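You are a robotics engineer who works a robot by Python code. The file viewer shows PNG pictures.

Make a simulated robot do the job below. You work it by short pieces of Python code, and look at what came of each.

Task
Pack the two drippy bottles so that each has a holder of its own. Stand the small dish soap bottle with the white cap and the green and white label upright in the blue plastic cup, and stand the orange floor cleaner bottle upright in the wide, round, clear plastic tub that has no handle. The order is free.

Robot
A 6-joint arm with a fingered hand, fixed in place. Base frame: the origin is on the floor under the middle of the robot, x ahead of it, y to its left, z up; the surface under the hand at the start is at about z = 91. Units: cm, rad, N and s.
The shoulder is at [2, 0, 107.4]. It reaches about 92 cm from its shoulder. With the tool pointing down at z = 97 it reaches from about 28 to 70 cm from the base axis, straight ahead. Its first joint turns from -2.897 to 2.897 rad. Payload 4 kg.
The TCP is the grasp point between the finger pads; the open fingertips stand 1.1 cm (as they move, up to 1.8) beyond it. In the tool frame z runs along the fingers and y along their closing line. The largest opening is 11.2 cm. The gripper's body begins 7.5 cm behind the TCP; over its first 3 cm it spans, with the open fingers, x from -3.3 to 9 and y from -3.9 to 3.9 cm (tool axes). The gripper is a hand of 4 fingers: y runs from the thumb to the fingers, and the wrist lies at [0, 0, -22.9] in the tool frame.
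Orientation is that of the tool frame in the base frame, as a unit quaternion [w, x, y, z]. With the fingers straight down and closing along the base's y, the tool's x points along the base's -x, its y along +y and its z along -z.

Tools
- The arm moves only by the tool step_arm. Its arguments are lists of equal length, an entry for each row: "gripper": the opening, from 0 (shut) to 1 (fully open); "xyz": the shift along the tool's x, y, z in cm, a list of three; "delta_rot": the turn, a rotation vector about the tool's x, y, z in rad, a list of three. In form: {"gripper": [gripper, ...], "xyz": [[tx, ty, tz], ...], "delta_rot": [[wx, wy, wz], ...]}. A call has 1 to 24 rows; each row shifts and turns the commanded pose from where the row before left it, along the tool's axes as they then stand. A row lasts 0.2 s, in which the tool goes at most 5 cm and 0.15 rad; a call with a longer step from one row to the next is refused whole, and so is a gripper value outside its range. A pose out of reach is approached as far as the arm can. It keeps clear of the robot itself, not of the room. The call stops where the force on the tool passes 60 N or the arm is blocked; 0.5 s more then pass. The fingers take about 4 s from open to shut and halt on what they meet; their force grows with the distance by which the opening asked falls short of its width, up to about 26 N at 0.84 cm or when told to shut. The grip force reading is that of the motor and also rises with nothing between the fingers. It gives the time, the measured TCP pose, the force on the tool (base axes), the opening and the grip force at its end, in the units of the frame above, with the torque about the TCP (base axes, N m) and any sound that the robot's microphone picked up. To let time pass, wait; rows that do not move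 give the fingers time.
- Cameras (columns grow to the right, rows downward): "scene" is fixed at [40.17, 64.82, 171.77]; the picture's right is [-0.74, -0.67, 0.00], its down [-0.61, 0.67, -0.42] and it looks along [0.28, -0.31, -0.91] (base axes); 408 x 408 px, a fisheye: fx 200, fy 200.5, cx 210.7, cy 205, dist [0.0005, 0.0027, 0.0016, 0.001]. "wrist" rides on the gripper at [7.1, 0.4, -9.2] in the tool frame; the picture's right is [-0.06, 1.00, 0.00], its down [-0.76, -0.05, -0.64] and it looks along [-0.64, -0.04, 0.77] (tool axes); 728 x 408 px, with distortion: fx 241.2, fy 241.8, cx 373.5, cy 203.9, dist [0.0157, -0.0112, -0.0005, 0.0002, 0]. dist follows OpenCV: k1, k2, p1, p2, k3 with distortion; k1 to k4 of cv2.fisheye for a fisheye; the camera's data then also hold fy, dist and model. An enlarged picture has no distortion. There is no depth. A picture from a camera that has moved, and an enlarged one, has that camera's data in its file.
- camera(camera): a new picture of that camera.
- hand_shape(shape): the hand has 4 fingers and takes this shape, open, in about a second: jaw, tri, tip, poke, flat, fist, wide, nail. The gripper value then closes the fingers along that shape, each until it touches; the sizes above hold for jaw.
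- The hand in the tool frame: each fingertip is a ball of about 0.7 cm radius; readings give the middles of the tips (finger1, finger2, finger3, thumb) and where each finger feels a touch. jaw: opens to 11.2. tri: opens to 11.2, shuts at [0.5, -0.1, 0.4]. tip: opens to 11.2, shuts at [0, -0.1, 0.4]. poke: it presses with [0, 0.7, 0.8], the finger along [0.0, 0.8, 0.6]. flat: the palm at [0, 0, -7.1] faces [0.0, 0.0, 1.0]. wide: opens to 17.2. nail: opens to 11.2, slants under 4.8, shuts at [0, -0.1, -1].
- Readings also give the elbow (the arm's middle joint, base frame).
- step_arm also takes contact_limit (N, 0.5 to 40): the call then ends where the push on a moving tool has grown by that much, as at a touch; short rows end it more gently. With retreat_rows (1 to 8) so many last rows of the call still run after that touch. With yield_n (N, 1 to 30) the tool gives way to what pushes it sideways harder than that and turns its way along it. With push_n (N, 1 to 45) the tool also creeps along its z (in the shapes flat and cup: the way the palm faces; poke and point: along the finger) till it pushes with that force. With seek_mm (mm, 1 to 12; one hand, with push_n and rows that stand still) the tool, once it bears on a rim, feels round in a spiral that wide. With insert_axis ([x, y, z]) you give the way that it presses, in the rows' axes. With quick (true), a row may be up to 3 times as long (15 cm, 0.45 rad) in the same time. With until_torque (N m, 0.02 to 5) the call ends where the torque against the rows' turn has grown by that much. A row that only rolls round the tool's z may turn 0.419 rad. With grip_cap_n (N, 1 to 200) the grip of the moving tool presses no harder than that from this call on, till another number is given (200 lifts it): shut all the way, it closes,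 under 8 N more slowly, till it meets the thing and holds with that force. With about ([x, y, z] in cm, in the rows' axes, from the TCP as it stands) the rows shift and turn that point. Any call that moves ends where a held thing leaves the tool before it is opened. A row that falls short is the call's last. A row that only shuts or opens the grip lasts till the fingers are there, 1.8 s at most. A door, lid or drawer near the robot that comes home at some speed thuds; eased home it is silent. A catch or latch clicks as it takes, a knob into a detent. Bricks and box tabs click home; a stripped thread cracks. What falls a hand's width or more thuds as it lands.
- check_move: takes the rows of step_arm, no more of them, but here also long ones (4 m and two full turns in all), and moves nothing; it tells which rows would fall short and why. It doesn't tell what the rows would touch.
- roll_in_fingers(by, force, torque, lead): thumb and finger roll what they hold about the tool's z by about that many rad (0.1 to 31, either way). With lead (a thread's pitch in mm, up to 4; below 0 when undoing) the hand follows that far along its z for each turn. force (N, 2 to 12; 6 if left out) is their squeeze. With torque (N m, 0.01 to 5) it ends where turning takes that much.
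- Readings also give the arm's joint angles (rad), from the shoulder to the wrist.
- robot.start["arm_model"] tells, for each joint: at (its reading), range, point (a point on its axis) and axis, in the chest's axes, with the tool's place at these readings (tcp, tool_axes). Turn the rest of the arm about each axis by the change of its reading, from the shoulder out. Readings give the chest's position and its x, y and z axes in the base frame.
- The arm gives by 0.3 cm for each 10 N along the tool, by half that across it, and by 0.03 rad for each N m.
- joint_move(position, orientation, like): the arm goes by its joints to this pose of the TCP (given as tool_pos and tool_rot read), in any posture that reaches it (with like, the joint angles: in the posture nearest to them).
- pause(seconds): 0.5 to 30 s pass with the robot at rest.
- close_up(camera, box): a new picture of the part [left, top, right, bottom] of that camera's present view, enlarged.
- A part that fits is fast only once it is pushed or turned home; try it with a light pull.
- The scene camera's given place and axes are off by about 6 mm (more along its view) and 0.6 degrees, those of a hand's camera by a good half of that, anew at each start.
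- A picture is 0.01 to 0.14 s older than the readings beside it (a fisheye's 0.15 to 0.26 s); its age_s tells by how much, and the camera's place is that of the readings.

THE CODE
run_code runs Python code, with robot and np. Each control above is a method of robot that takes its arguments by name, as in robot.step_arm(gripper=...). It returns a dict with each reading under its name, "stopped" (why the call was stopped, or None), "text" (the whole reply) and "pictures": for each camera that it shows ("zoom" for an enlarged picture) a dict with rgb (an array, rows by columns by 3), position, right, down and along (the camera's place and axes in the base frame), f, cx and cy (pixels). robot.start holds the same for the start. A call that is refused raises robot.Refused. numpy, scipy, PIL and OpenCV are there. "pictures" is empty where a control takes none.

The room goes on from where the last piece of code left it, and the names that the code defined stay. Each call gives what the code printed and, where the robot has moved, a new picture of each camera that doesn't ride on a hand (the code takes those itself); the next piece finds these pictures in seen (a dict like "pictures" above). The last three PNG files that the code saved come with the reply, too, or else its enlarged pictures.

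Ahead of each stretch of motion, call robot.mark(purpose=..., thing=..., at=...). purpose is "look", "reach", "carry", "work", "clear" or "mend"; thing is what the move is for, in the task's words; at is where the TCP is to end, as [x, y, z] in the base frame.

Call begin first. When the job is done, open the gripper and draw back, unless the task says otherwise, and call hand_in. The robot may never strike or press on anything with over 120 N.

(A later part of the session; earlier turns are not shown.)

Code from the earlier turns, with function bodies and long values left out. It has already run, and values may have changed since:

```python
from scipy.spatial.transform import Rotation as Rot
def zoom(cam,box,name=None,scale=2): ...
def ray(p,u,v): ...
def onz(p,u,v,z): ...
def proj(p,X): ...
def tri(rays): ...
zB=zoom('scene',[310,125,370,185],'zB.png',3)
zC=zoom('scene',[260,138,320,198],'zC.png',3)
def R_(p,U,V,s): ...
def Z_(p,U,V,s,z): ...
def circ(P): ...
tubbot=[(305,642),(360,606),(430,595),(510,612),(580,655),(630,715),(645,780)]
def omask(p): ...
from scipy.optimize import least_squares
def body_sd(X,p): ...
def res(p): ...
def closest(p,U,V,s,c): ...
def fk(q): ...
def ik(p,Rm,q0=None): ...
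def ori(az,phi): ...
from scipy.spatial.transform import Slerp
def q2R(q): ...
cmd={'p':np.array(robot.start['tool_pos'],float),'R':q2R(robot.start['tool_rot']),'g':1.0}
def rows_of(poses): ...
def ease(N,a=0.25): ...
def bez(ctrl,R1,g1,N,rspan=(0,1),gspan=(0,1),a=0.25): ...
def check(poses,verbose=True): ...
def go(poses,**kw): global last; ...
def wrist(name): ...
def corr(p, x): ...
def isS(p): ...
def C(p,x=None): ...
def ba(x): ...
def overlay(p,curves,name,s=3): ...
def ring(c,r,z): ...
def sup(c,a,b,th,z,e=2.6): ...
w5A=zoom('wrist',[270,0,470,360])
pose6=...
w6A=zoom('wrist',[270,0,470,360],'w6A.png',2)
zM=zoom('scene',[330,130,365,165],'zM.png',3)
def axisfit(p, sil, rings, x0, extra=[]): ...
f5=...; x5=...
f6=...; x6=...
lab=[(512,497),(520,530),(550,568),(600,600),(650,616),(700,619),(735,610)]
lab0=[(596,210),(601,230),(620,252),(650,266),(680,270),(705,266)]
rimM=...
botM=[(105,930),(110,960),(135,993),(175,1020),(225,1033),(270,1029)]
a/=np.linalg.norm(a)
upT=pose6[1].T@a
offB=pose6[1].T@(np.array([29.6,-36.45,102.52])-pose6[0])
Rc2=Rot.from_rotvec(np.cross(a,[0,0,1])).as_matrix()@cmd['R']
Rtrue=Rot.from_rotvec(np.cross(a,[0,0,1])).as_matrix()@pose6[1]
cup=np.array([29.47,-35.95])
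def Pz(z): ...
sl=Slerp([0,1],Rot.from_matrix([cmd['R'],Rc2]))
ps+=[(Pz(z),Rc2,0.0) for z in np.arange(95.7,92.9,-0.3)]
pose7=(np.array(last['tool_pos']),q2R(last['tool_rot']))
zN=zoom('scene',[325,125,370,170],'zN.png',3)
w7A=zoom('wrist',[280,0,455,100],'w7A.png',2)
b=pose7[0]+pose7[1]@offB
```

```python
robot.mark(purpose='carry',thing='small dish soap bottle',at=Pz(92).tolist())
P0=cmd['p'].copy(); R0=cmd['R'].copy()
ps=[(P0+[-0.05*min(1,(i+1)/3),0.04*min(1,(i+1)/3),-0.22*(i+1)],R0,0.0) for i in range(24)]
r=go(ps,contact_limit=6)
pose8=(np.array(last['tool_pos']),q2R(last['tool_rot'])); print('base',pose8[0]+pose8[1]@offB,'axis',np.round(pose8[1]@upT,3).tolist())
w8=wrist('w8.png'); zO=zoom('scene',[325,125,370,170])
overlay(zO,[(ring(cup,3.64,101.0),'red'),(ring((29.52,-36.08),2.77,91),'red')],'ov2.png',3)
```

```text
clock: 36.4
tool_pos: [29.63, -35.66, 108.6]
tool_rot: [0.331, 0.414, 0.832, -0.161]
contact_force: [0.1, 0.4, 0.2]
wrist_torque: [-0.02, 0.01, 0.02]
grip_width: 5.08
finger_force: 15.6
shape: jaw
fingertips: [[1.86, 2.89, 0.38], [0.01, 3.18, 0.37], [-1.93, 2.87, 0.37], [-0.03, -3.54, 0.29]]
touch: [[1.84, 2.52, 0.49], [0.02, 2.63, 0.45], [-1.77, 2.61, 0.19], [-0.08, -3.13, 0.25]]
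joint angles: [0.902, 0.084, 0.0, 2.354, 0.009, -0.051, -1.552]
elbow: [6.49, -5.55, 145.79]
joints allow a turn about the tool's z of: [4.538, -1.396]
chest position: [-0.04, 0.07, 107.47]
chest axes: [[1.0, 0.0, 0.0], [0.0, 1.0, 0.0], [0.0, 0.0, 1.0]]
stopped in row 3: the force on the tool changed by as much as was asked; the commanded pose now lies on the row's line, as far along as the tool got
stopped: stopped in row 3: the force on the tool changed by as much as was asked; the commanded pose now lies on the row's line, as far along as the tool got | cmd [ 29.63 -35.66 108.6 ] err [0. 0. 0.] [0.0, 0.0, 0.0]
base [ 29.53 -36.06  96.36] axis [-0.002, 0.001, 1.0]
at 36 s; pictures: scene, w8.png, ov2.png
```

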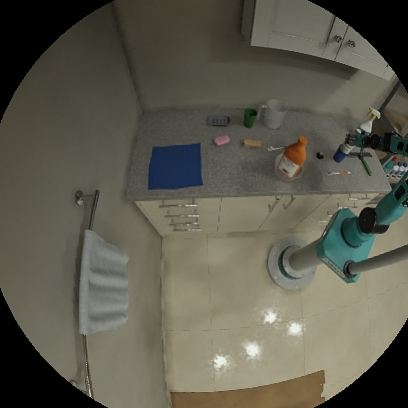

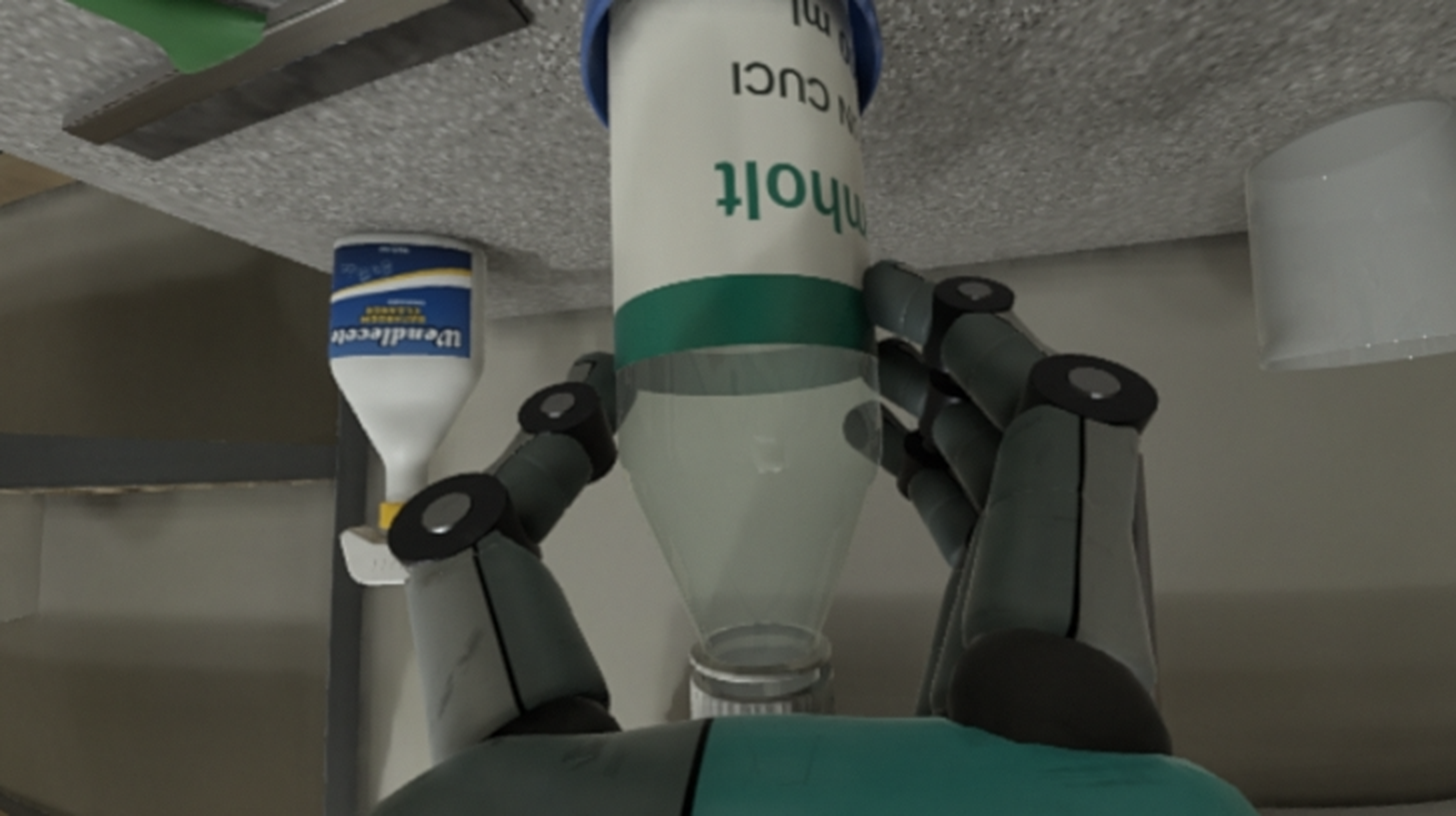

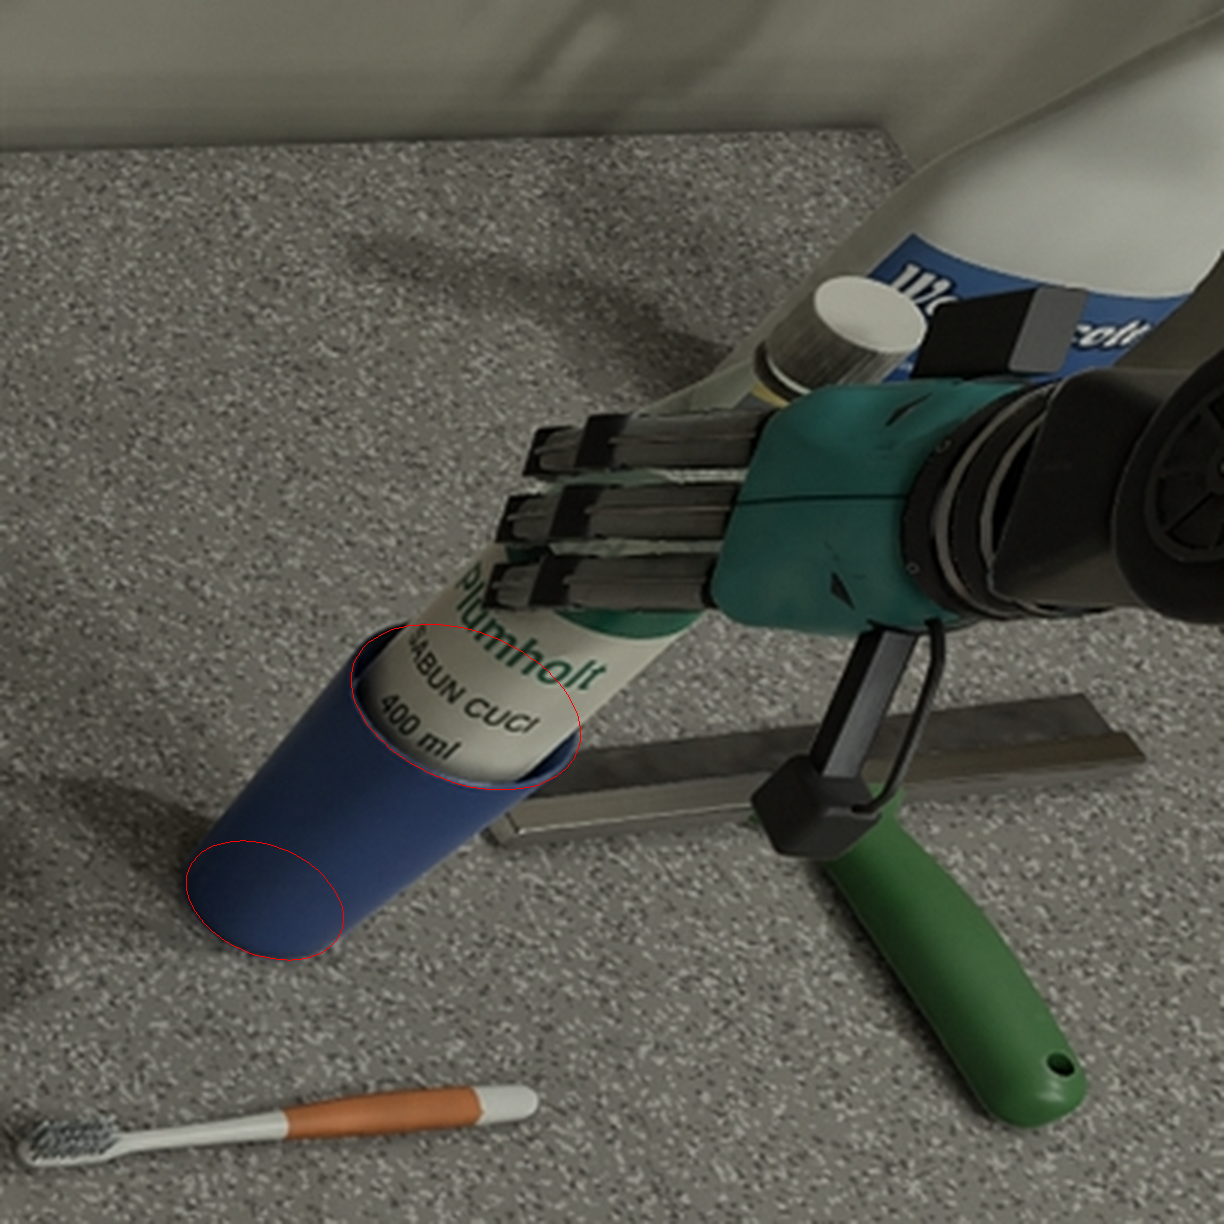

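```python
w8A=zoom('wrist',[280,0,455,100],'w8A.png',2)
def rimpts(p):
    im=p['rgb'].astype(int); m=(im[...,2]-im[...,0]>18)
    pts=[]
    for v in range(115,236,10):
        xs=np.where(m[v])[0]
        L=xs[xs<110]; Rr=xs[xs>612]
        if len(L): pts.append((L.min()-.5,v))
        if len(Rr): pts.append((Rr.max()+.5,v))
    return np.array(pts)
p7,p8=rimpts(w7A),rimpts(w8A); print((p8-p7)[:,0])
for p,pp in ((w7A,p7),(w8A,p8)):
    for z in (100.9,101.0,101.1): print(z,circ([onz(C(p),u,v,z) for u,v in pp])[:2])
w8B=zoom('wrist',[270,0,470,360],'w8B.png',2)
x8,f8=axisfit(w8B,[(579,60),(581,210),(583,350),(854,50),(866,170),(876,280)],[(w8B,2,11.97,3.0,[(735,391),(735,447),(650,401),(830,392),(650,446),(830,436)],1)],[29.6,-36.0,96.4,-.001,.001]); print(np.round(x8,3).tolist())
```

```text
[0. 1. 0. 1. 0. 1. 0. 1. 0. 0. 0. 1. 0. 1. 1. 0. 0. 0. 0. 0. 0. 1. 0. 0.
 0.]
100.9 (array([ 29.7 , -36.07]), np.float64(3.73))
101.0 (array([ 29.63, -35.97]), np.float64(3.69))
101.1 (array([ 29.56, -35.87]), np.float64(3.65))
100.9 (array([ 29.65, -36.14]), np.float64(3.73))
101.0 (array([ 29.58, -36.04]), np.float64(3.69))
101.1 (array([ 29.51, -35.94]), np.float64(3.65))
[29.485, -35.928, 96.391, -0.002, -0.003]
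at 36 s; pictures: w8A.png, w8B.png
```

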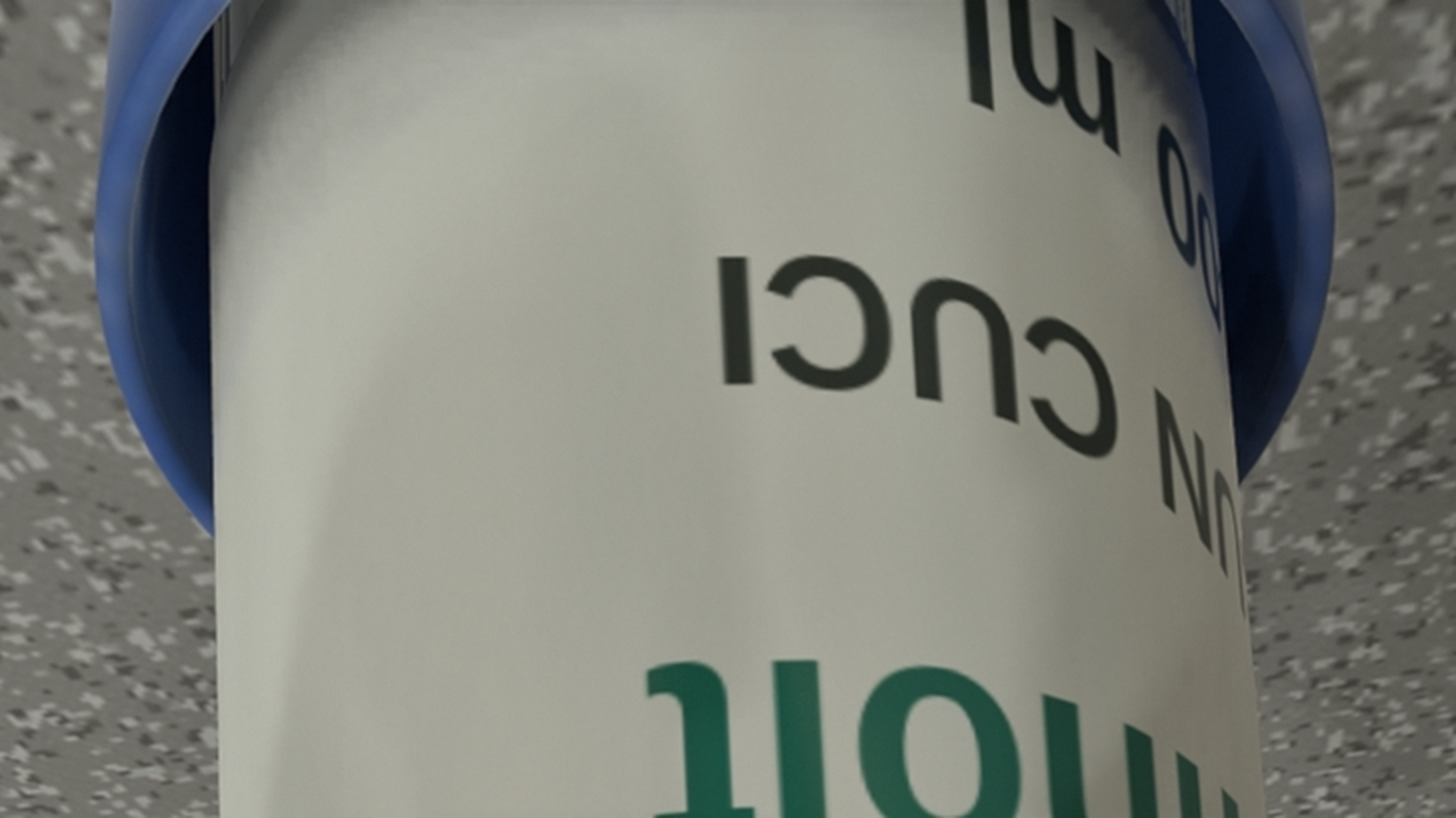

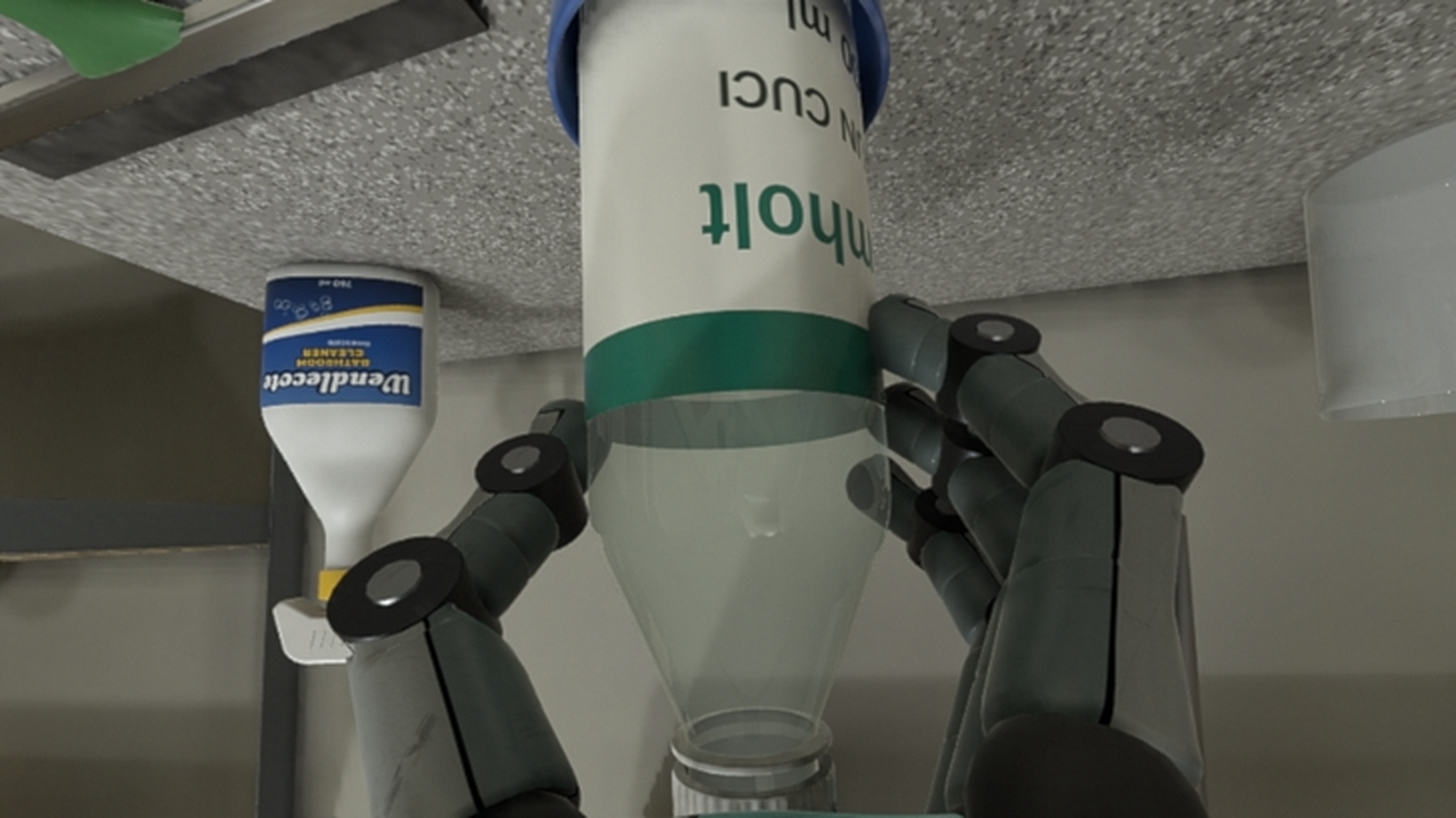

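```python
P0=cmd['p'].copy(); R0=cmd['R'].copy(); hc=R0[:,2]*[1,1,0]; hc/=np.linalg.norm(hc)
Pe=P0-10*hc+[0,0,13]
robot.mark(purpose='clear',thing='small dish soap bottle',at=Pe.tolist())
r=go([(P0,R0,0.8)])
if r['grip_width']>8.3 and not r.get('touch'):
    ps=bez([P0-6*hc+[0,0,6],Pe],R0,0.8,9,a=0.4)
    rc=check(ps)
    if 'every row is in reach' in rc['text']: r=go(ps)
w9=wrist('w9.png'); zP=zoom('scene',[320,115,380,175],'zP.png',3); zQ=zoom('scene',[195,85,385,205],'zQ.png',3)
```

```text
clock: 38.2
tool_pos: [29.62, -35.66, 108.6]
tool_rot: [0.332, 0.414, 0.832, -0.161]
contact_force: [0.1, -0.2, -0.2]
mean force: [-0.05, 0.19, -0.24]
wrist_torque: [0.0, -0.01, 0.02]
grip_width: 8.95
finger_force: 0.1
shape: jaw
fingertips: [[1.87, 5.09, 0.5], [0.02, 5.14, 0.49], [-1.89, 5.11, 0.54], [-0.01, -5.26, 0.29]]
joint angles: [0.902, 0.084, 0.0, 2.354, 0.009, -0.051, -1.552]
elbow: [6.49, -5.55, 145.79]
joints allow a turn about the tool's z of: [4.538, -1.396]
chest position: [-0.04, 0.07, 107.47]
chest axes: [[1.0, 0.0, 0.0], [0.0, 1.0, 0.0], [0.0, 0.0, 1.0]]
stopped: None | cmd [ 29.63 -35.66 108.6 ] err [-0.01  0.    0.  ] [-0.001, -0.002, 0.0]
max step 3.05 0.0
every row is in reach
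fingertips at the last pose, as now bent (base frame): [[27.0, -23.7, 119.9], [27.8, -24.8, 121.2], [28.6, -25.9, 122.5], [19.4, -31.0, 121.3]]
clock: 40.3
tool_pos: [23.39, -27.61, 121.54]
tool_rot: [0.332, 0.414, 0.832, -0.161]
contact_force: [0.0, 0.7, 0.2]
wrist_torque: [-0.02, -0.01, -0.01]
grip_width: 8.96
finger_force: 0.1
shape: jaw
fingertips: [[1.87, 5.09, 0.5], [0.02, 5.14, 0.49], [-1.89, 5.11, 0.54], [-0.01, -5.26, 0.29]]
joint angles: [0.899, -0.363, 0.0, 2.285, 0.014, 0.464, -1.555]
elbow: [-4.67, 8.48, 144.94]
joints allow a turn about the tool's z of: [4.538, -1.396]
chest position: [-0.04, 0.07, 107.47]
chest axes: [[1.0, 0.0, 0.0], [0.0, 1.0, 0.0], [0.0, 0.0, 1.0]]
stopped: None | cmd [ 23.53 -27.74 121.6 ] err [-0.14  0.13 -0.06] [-0.001, -0.002, 0.0]
at 40 s; pictures: scene, w9.png, zP.png, zQ.png
```

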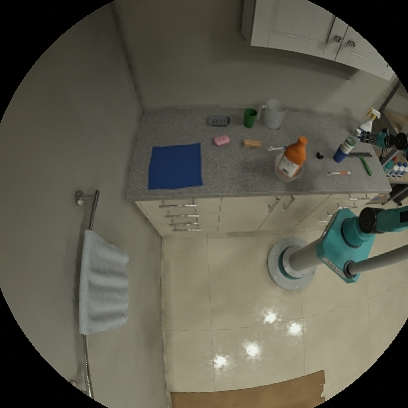

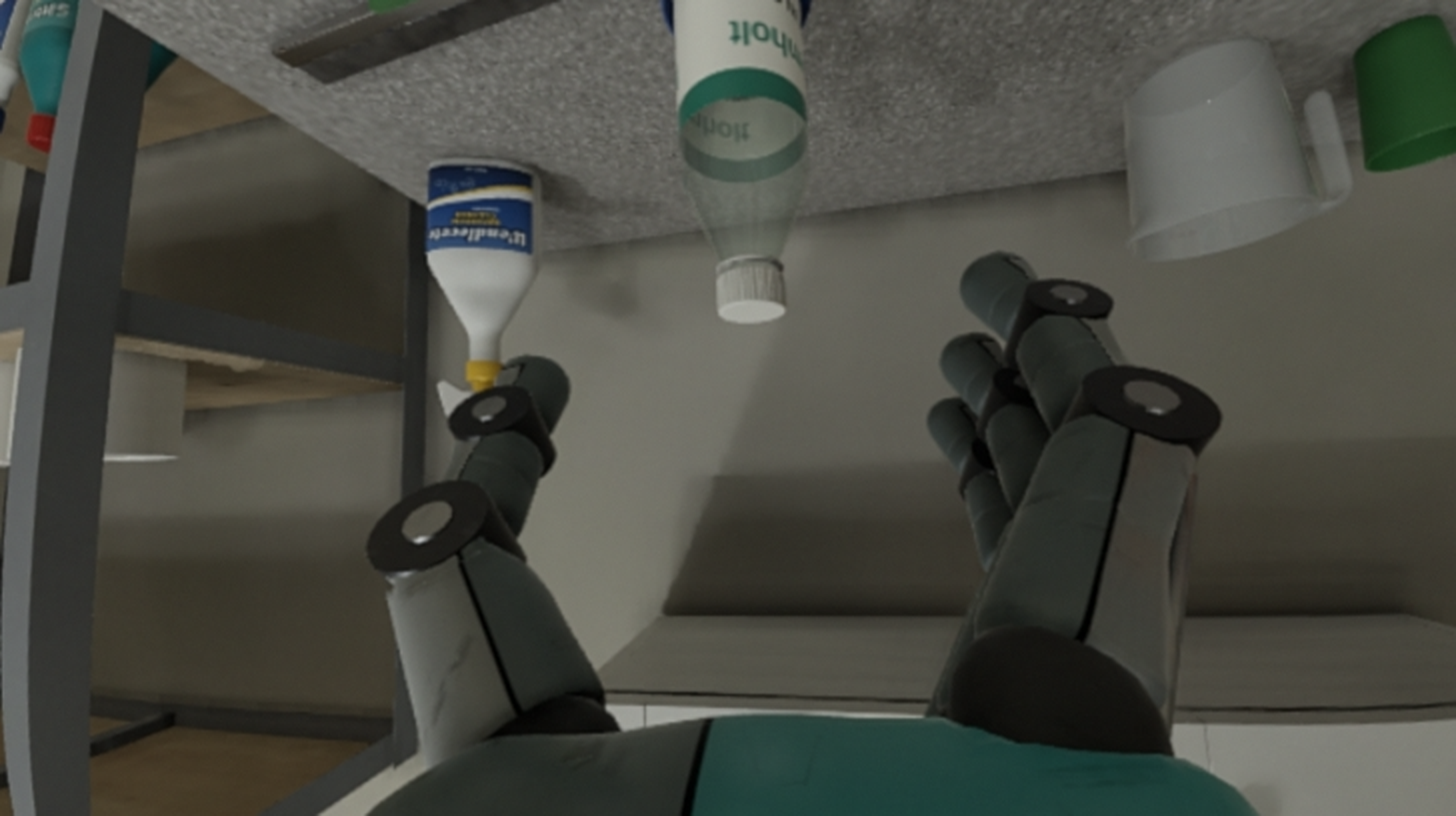

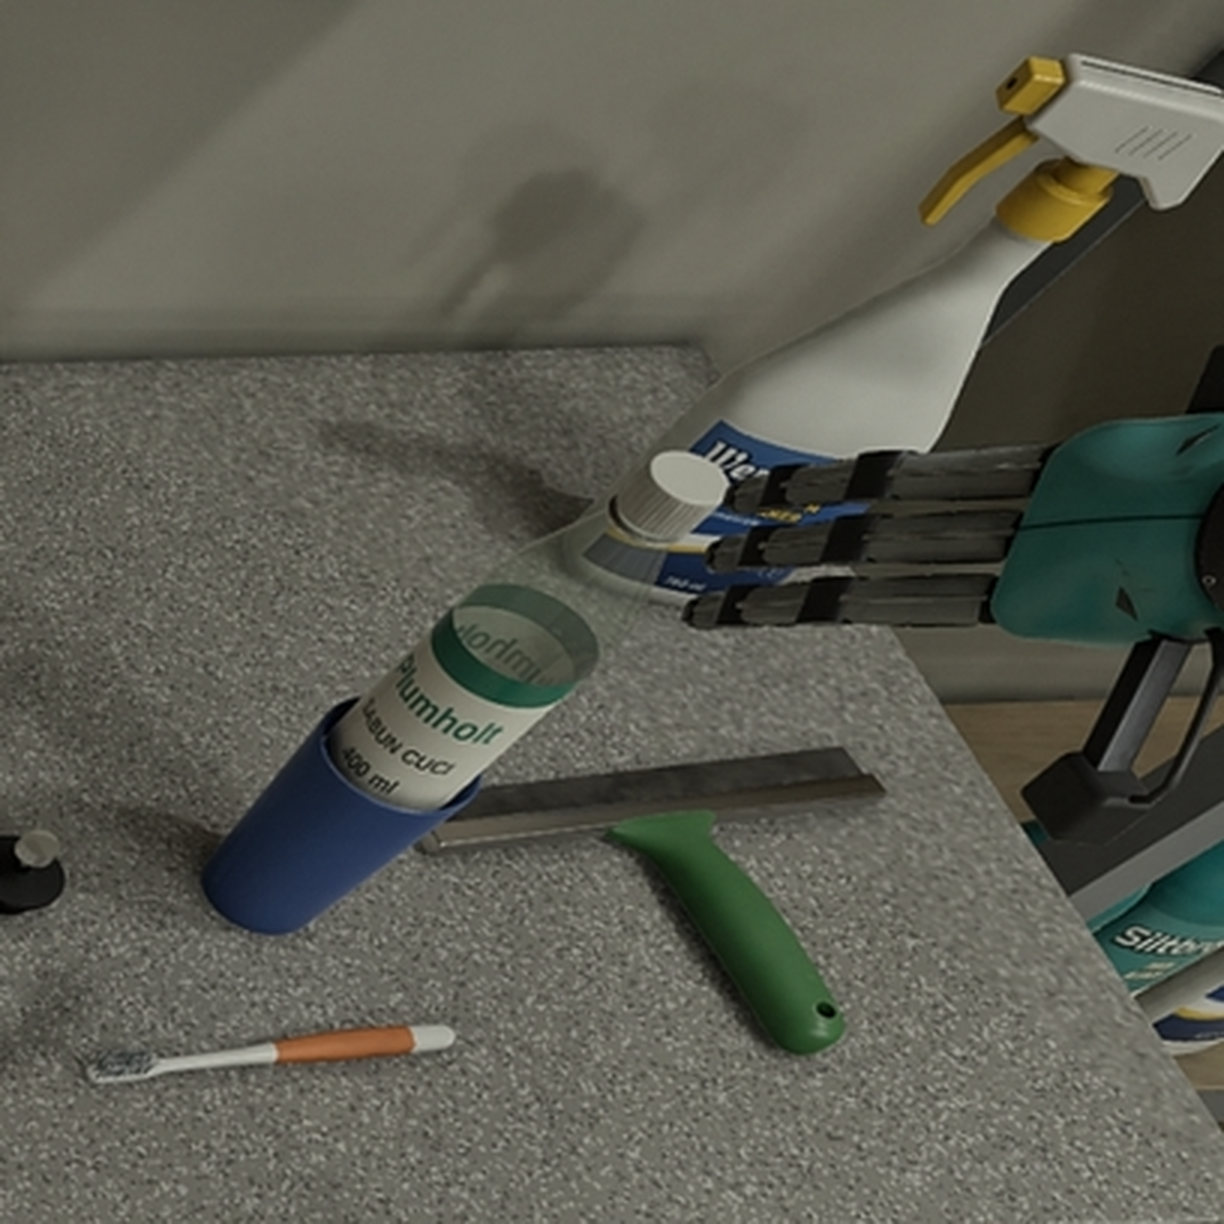

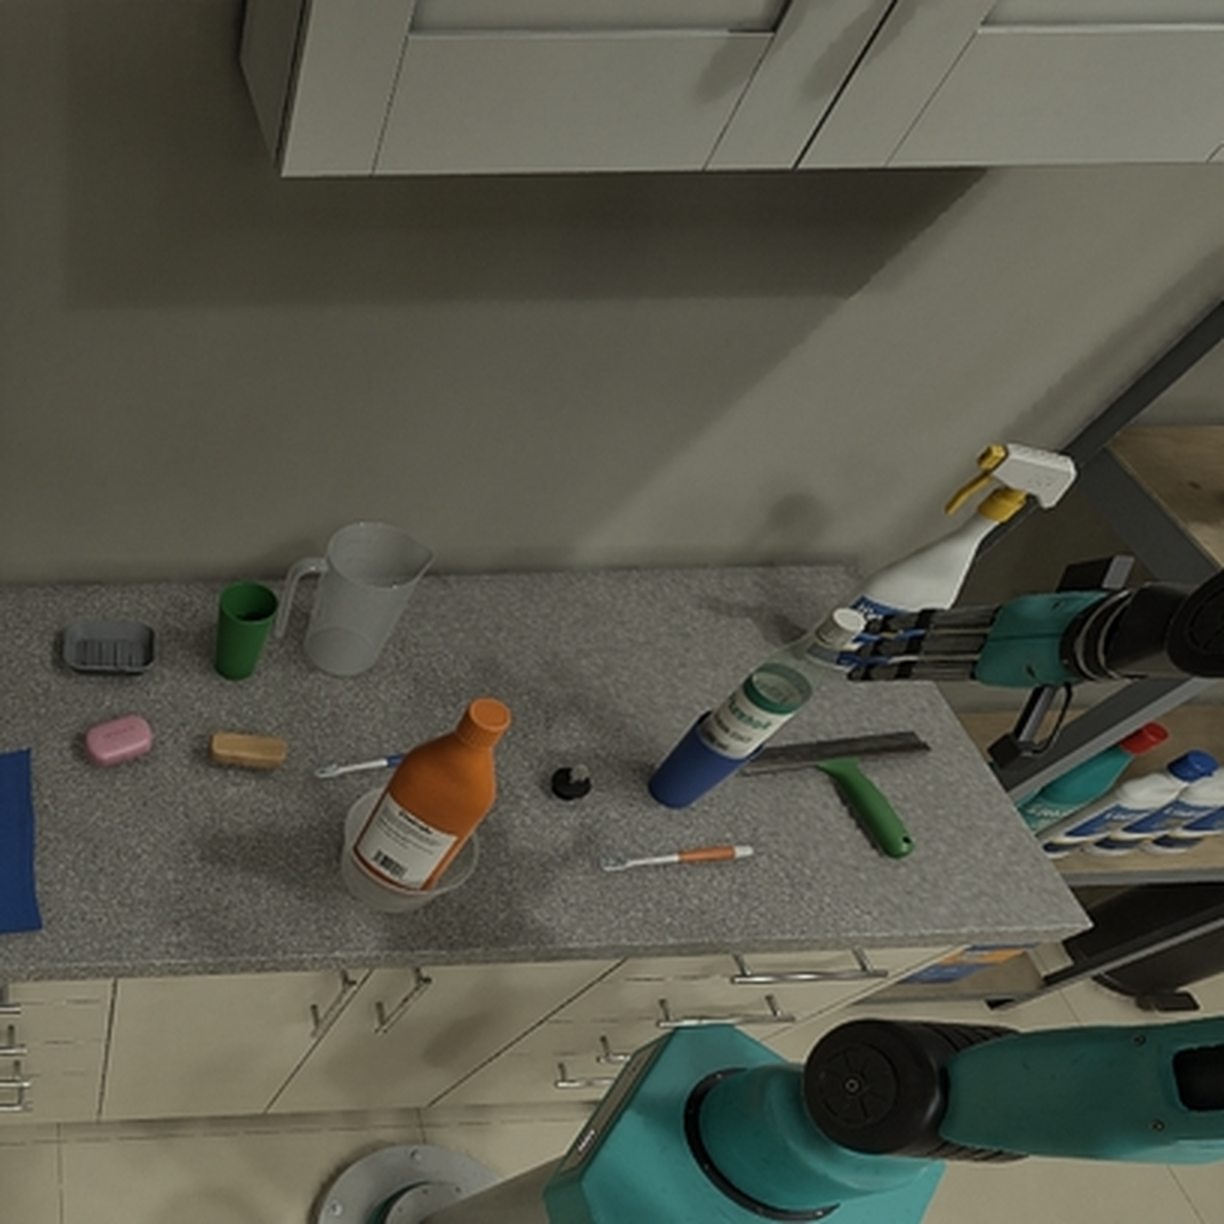

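```python
capX=tri([R_(C(zP),689,478,3),R_(C(w9),752,310,2)]); bandX=tri([R_(C(zP),520,635,3),R_(C(w9),744,139,2)])
print(capX,bandX); d=capX[0]-bandX[0]; print('soap tilt',np.degrees(np.arctan2(np.hypot(*d[:2]),d[2])))
print('orange cap',Z_(C(zQ),490,716,3,116.45),'tub',circ([Z_(C(zC),u,v,3,91.3) for u,v in tubbot])[:2])
```

```text
(array([ 29.39, -35.87, 116.41]), [np.float64(0.007282876757339993), np.float64(0.0072828767573497495)]) (array([ 29.6 , -36.03, 108.03]), [np.float64(0.05785448240381035), np.float64(0.05785448240381836)])
soap tilt 1.8513669236038952
orange cap [ 48.77  -1.49 116.45] tub (array([49.12, -1.64]), np.float64(5.55))
at 40 s; pictures: none, as the robot has not moved
```

Request:
hand_in()

```text
Handed in.
```

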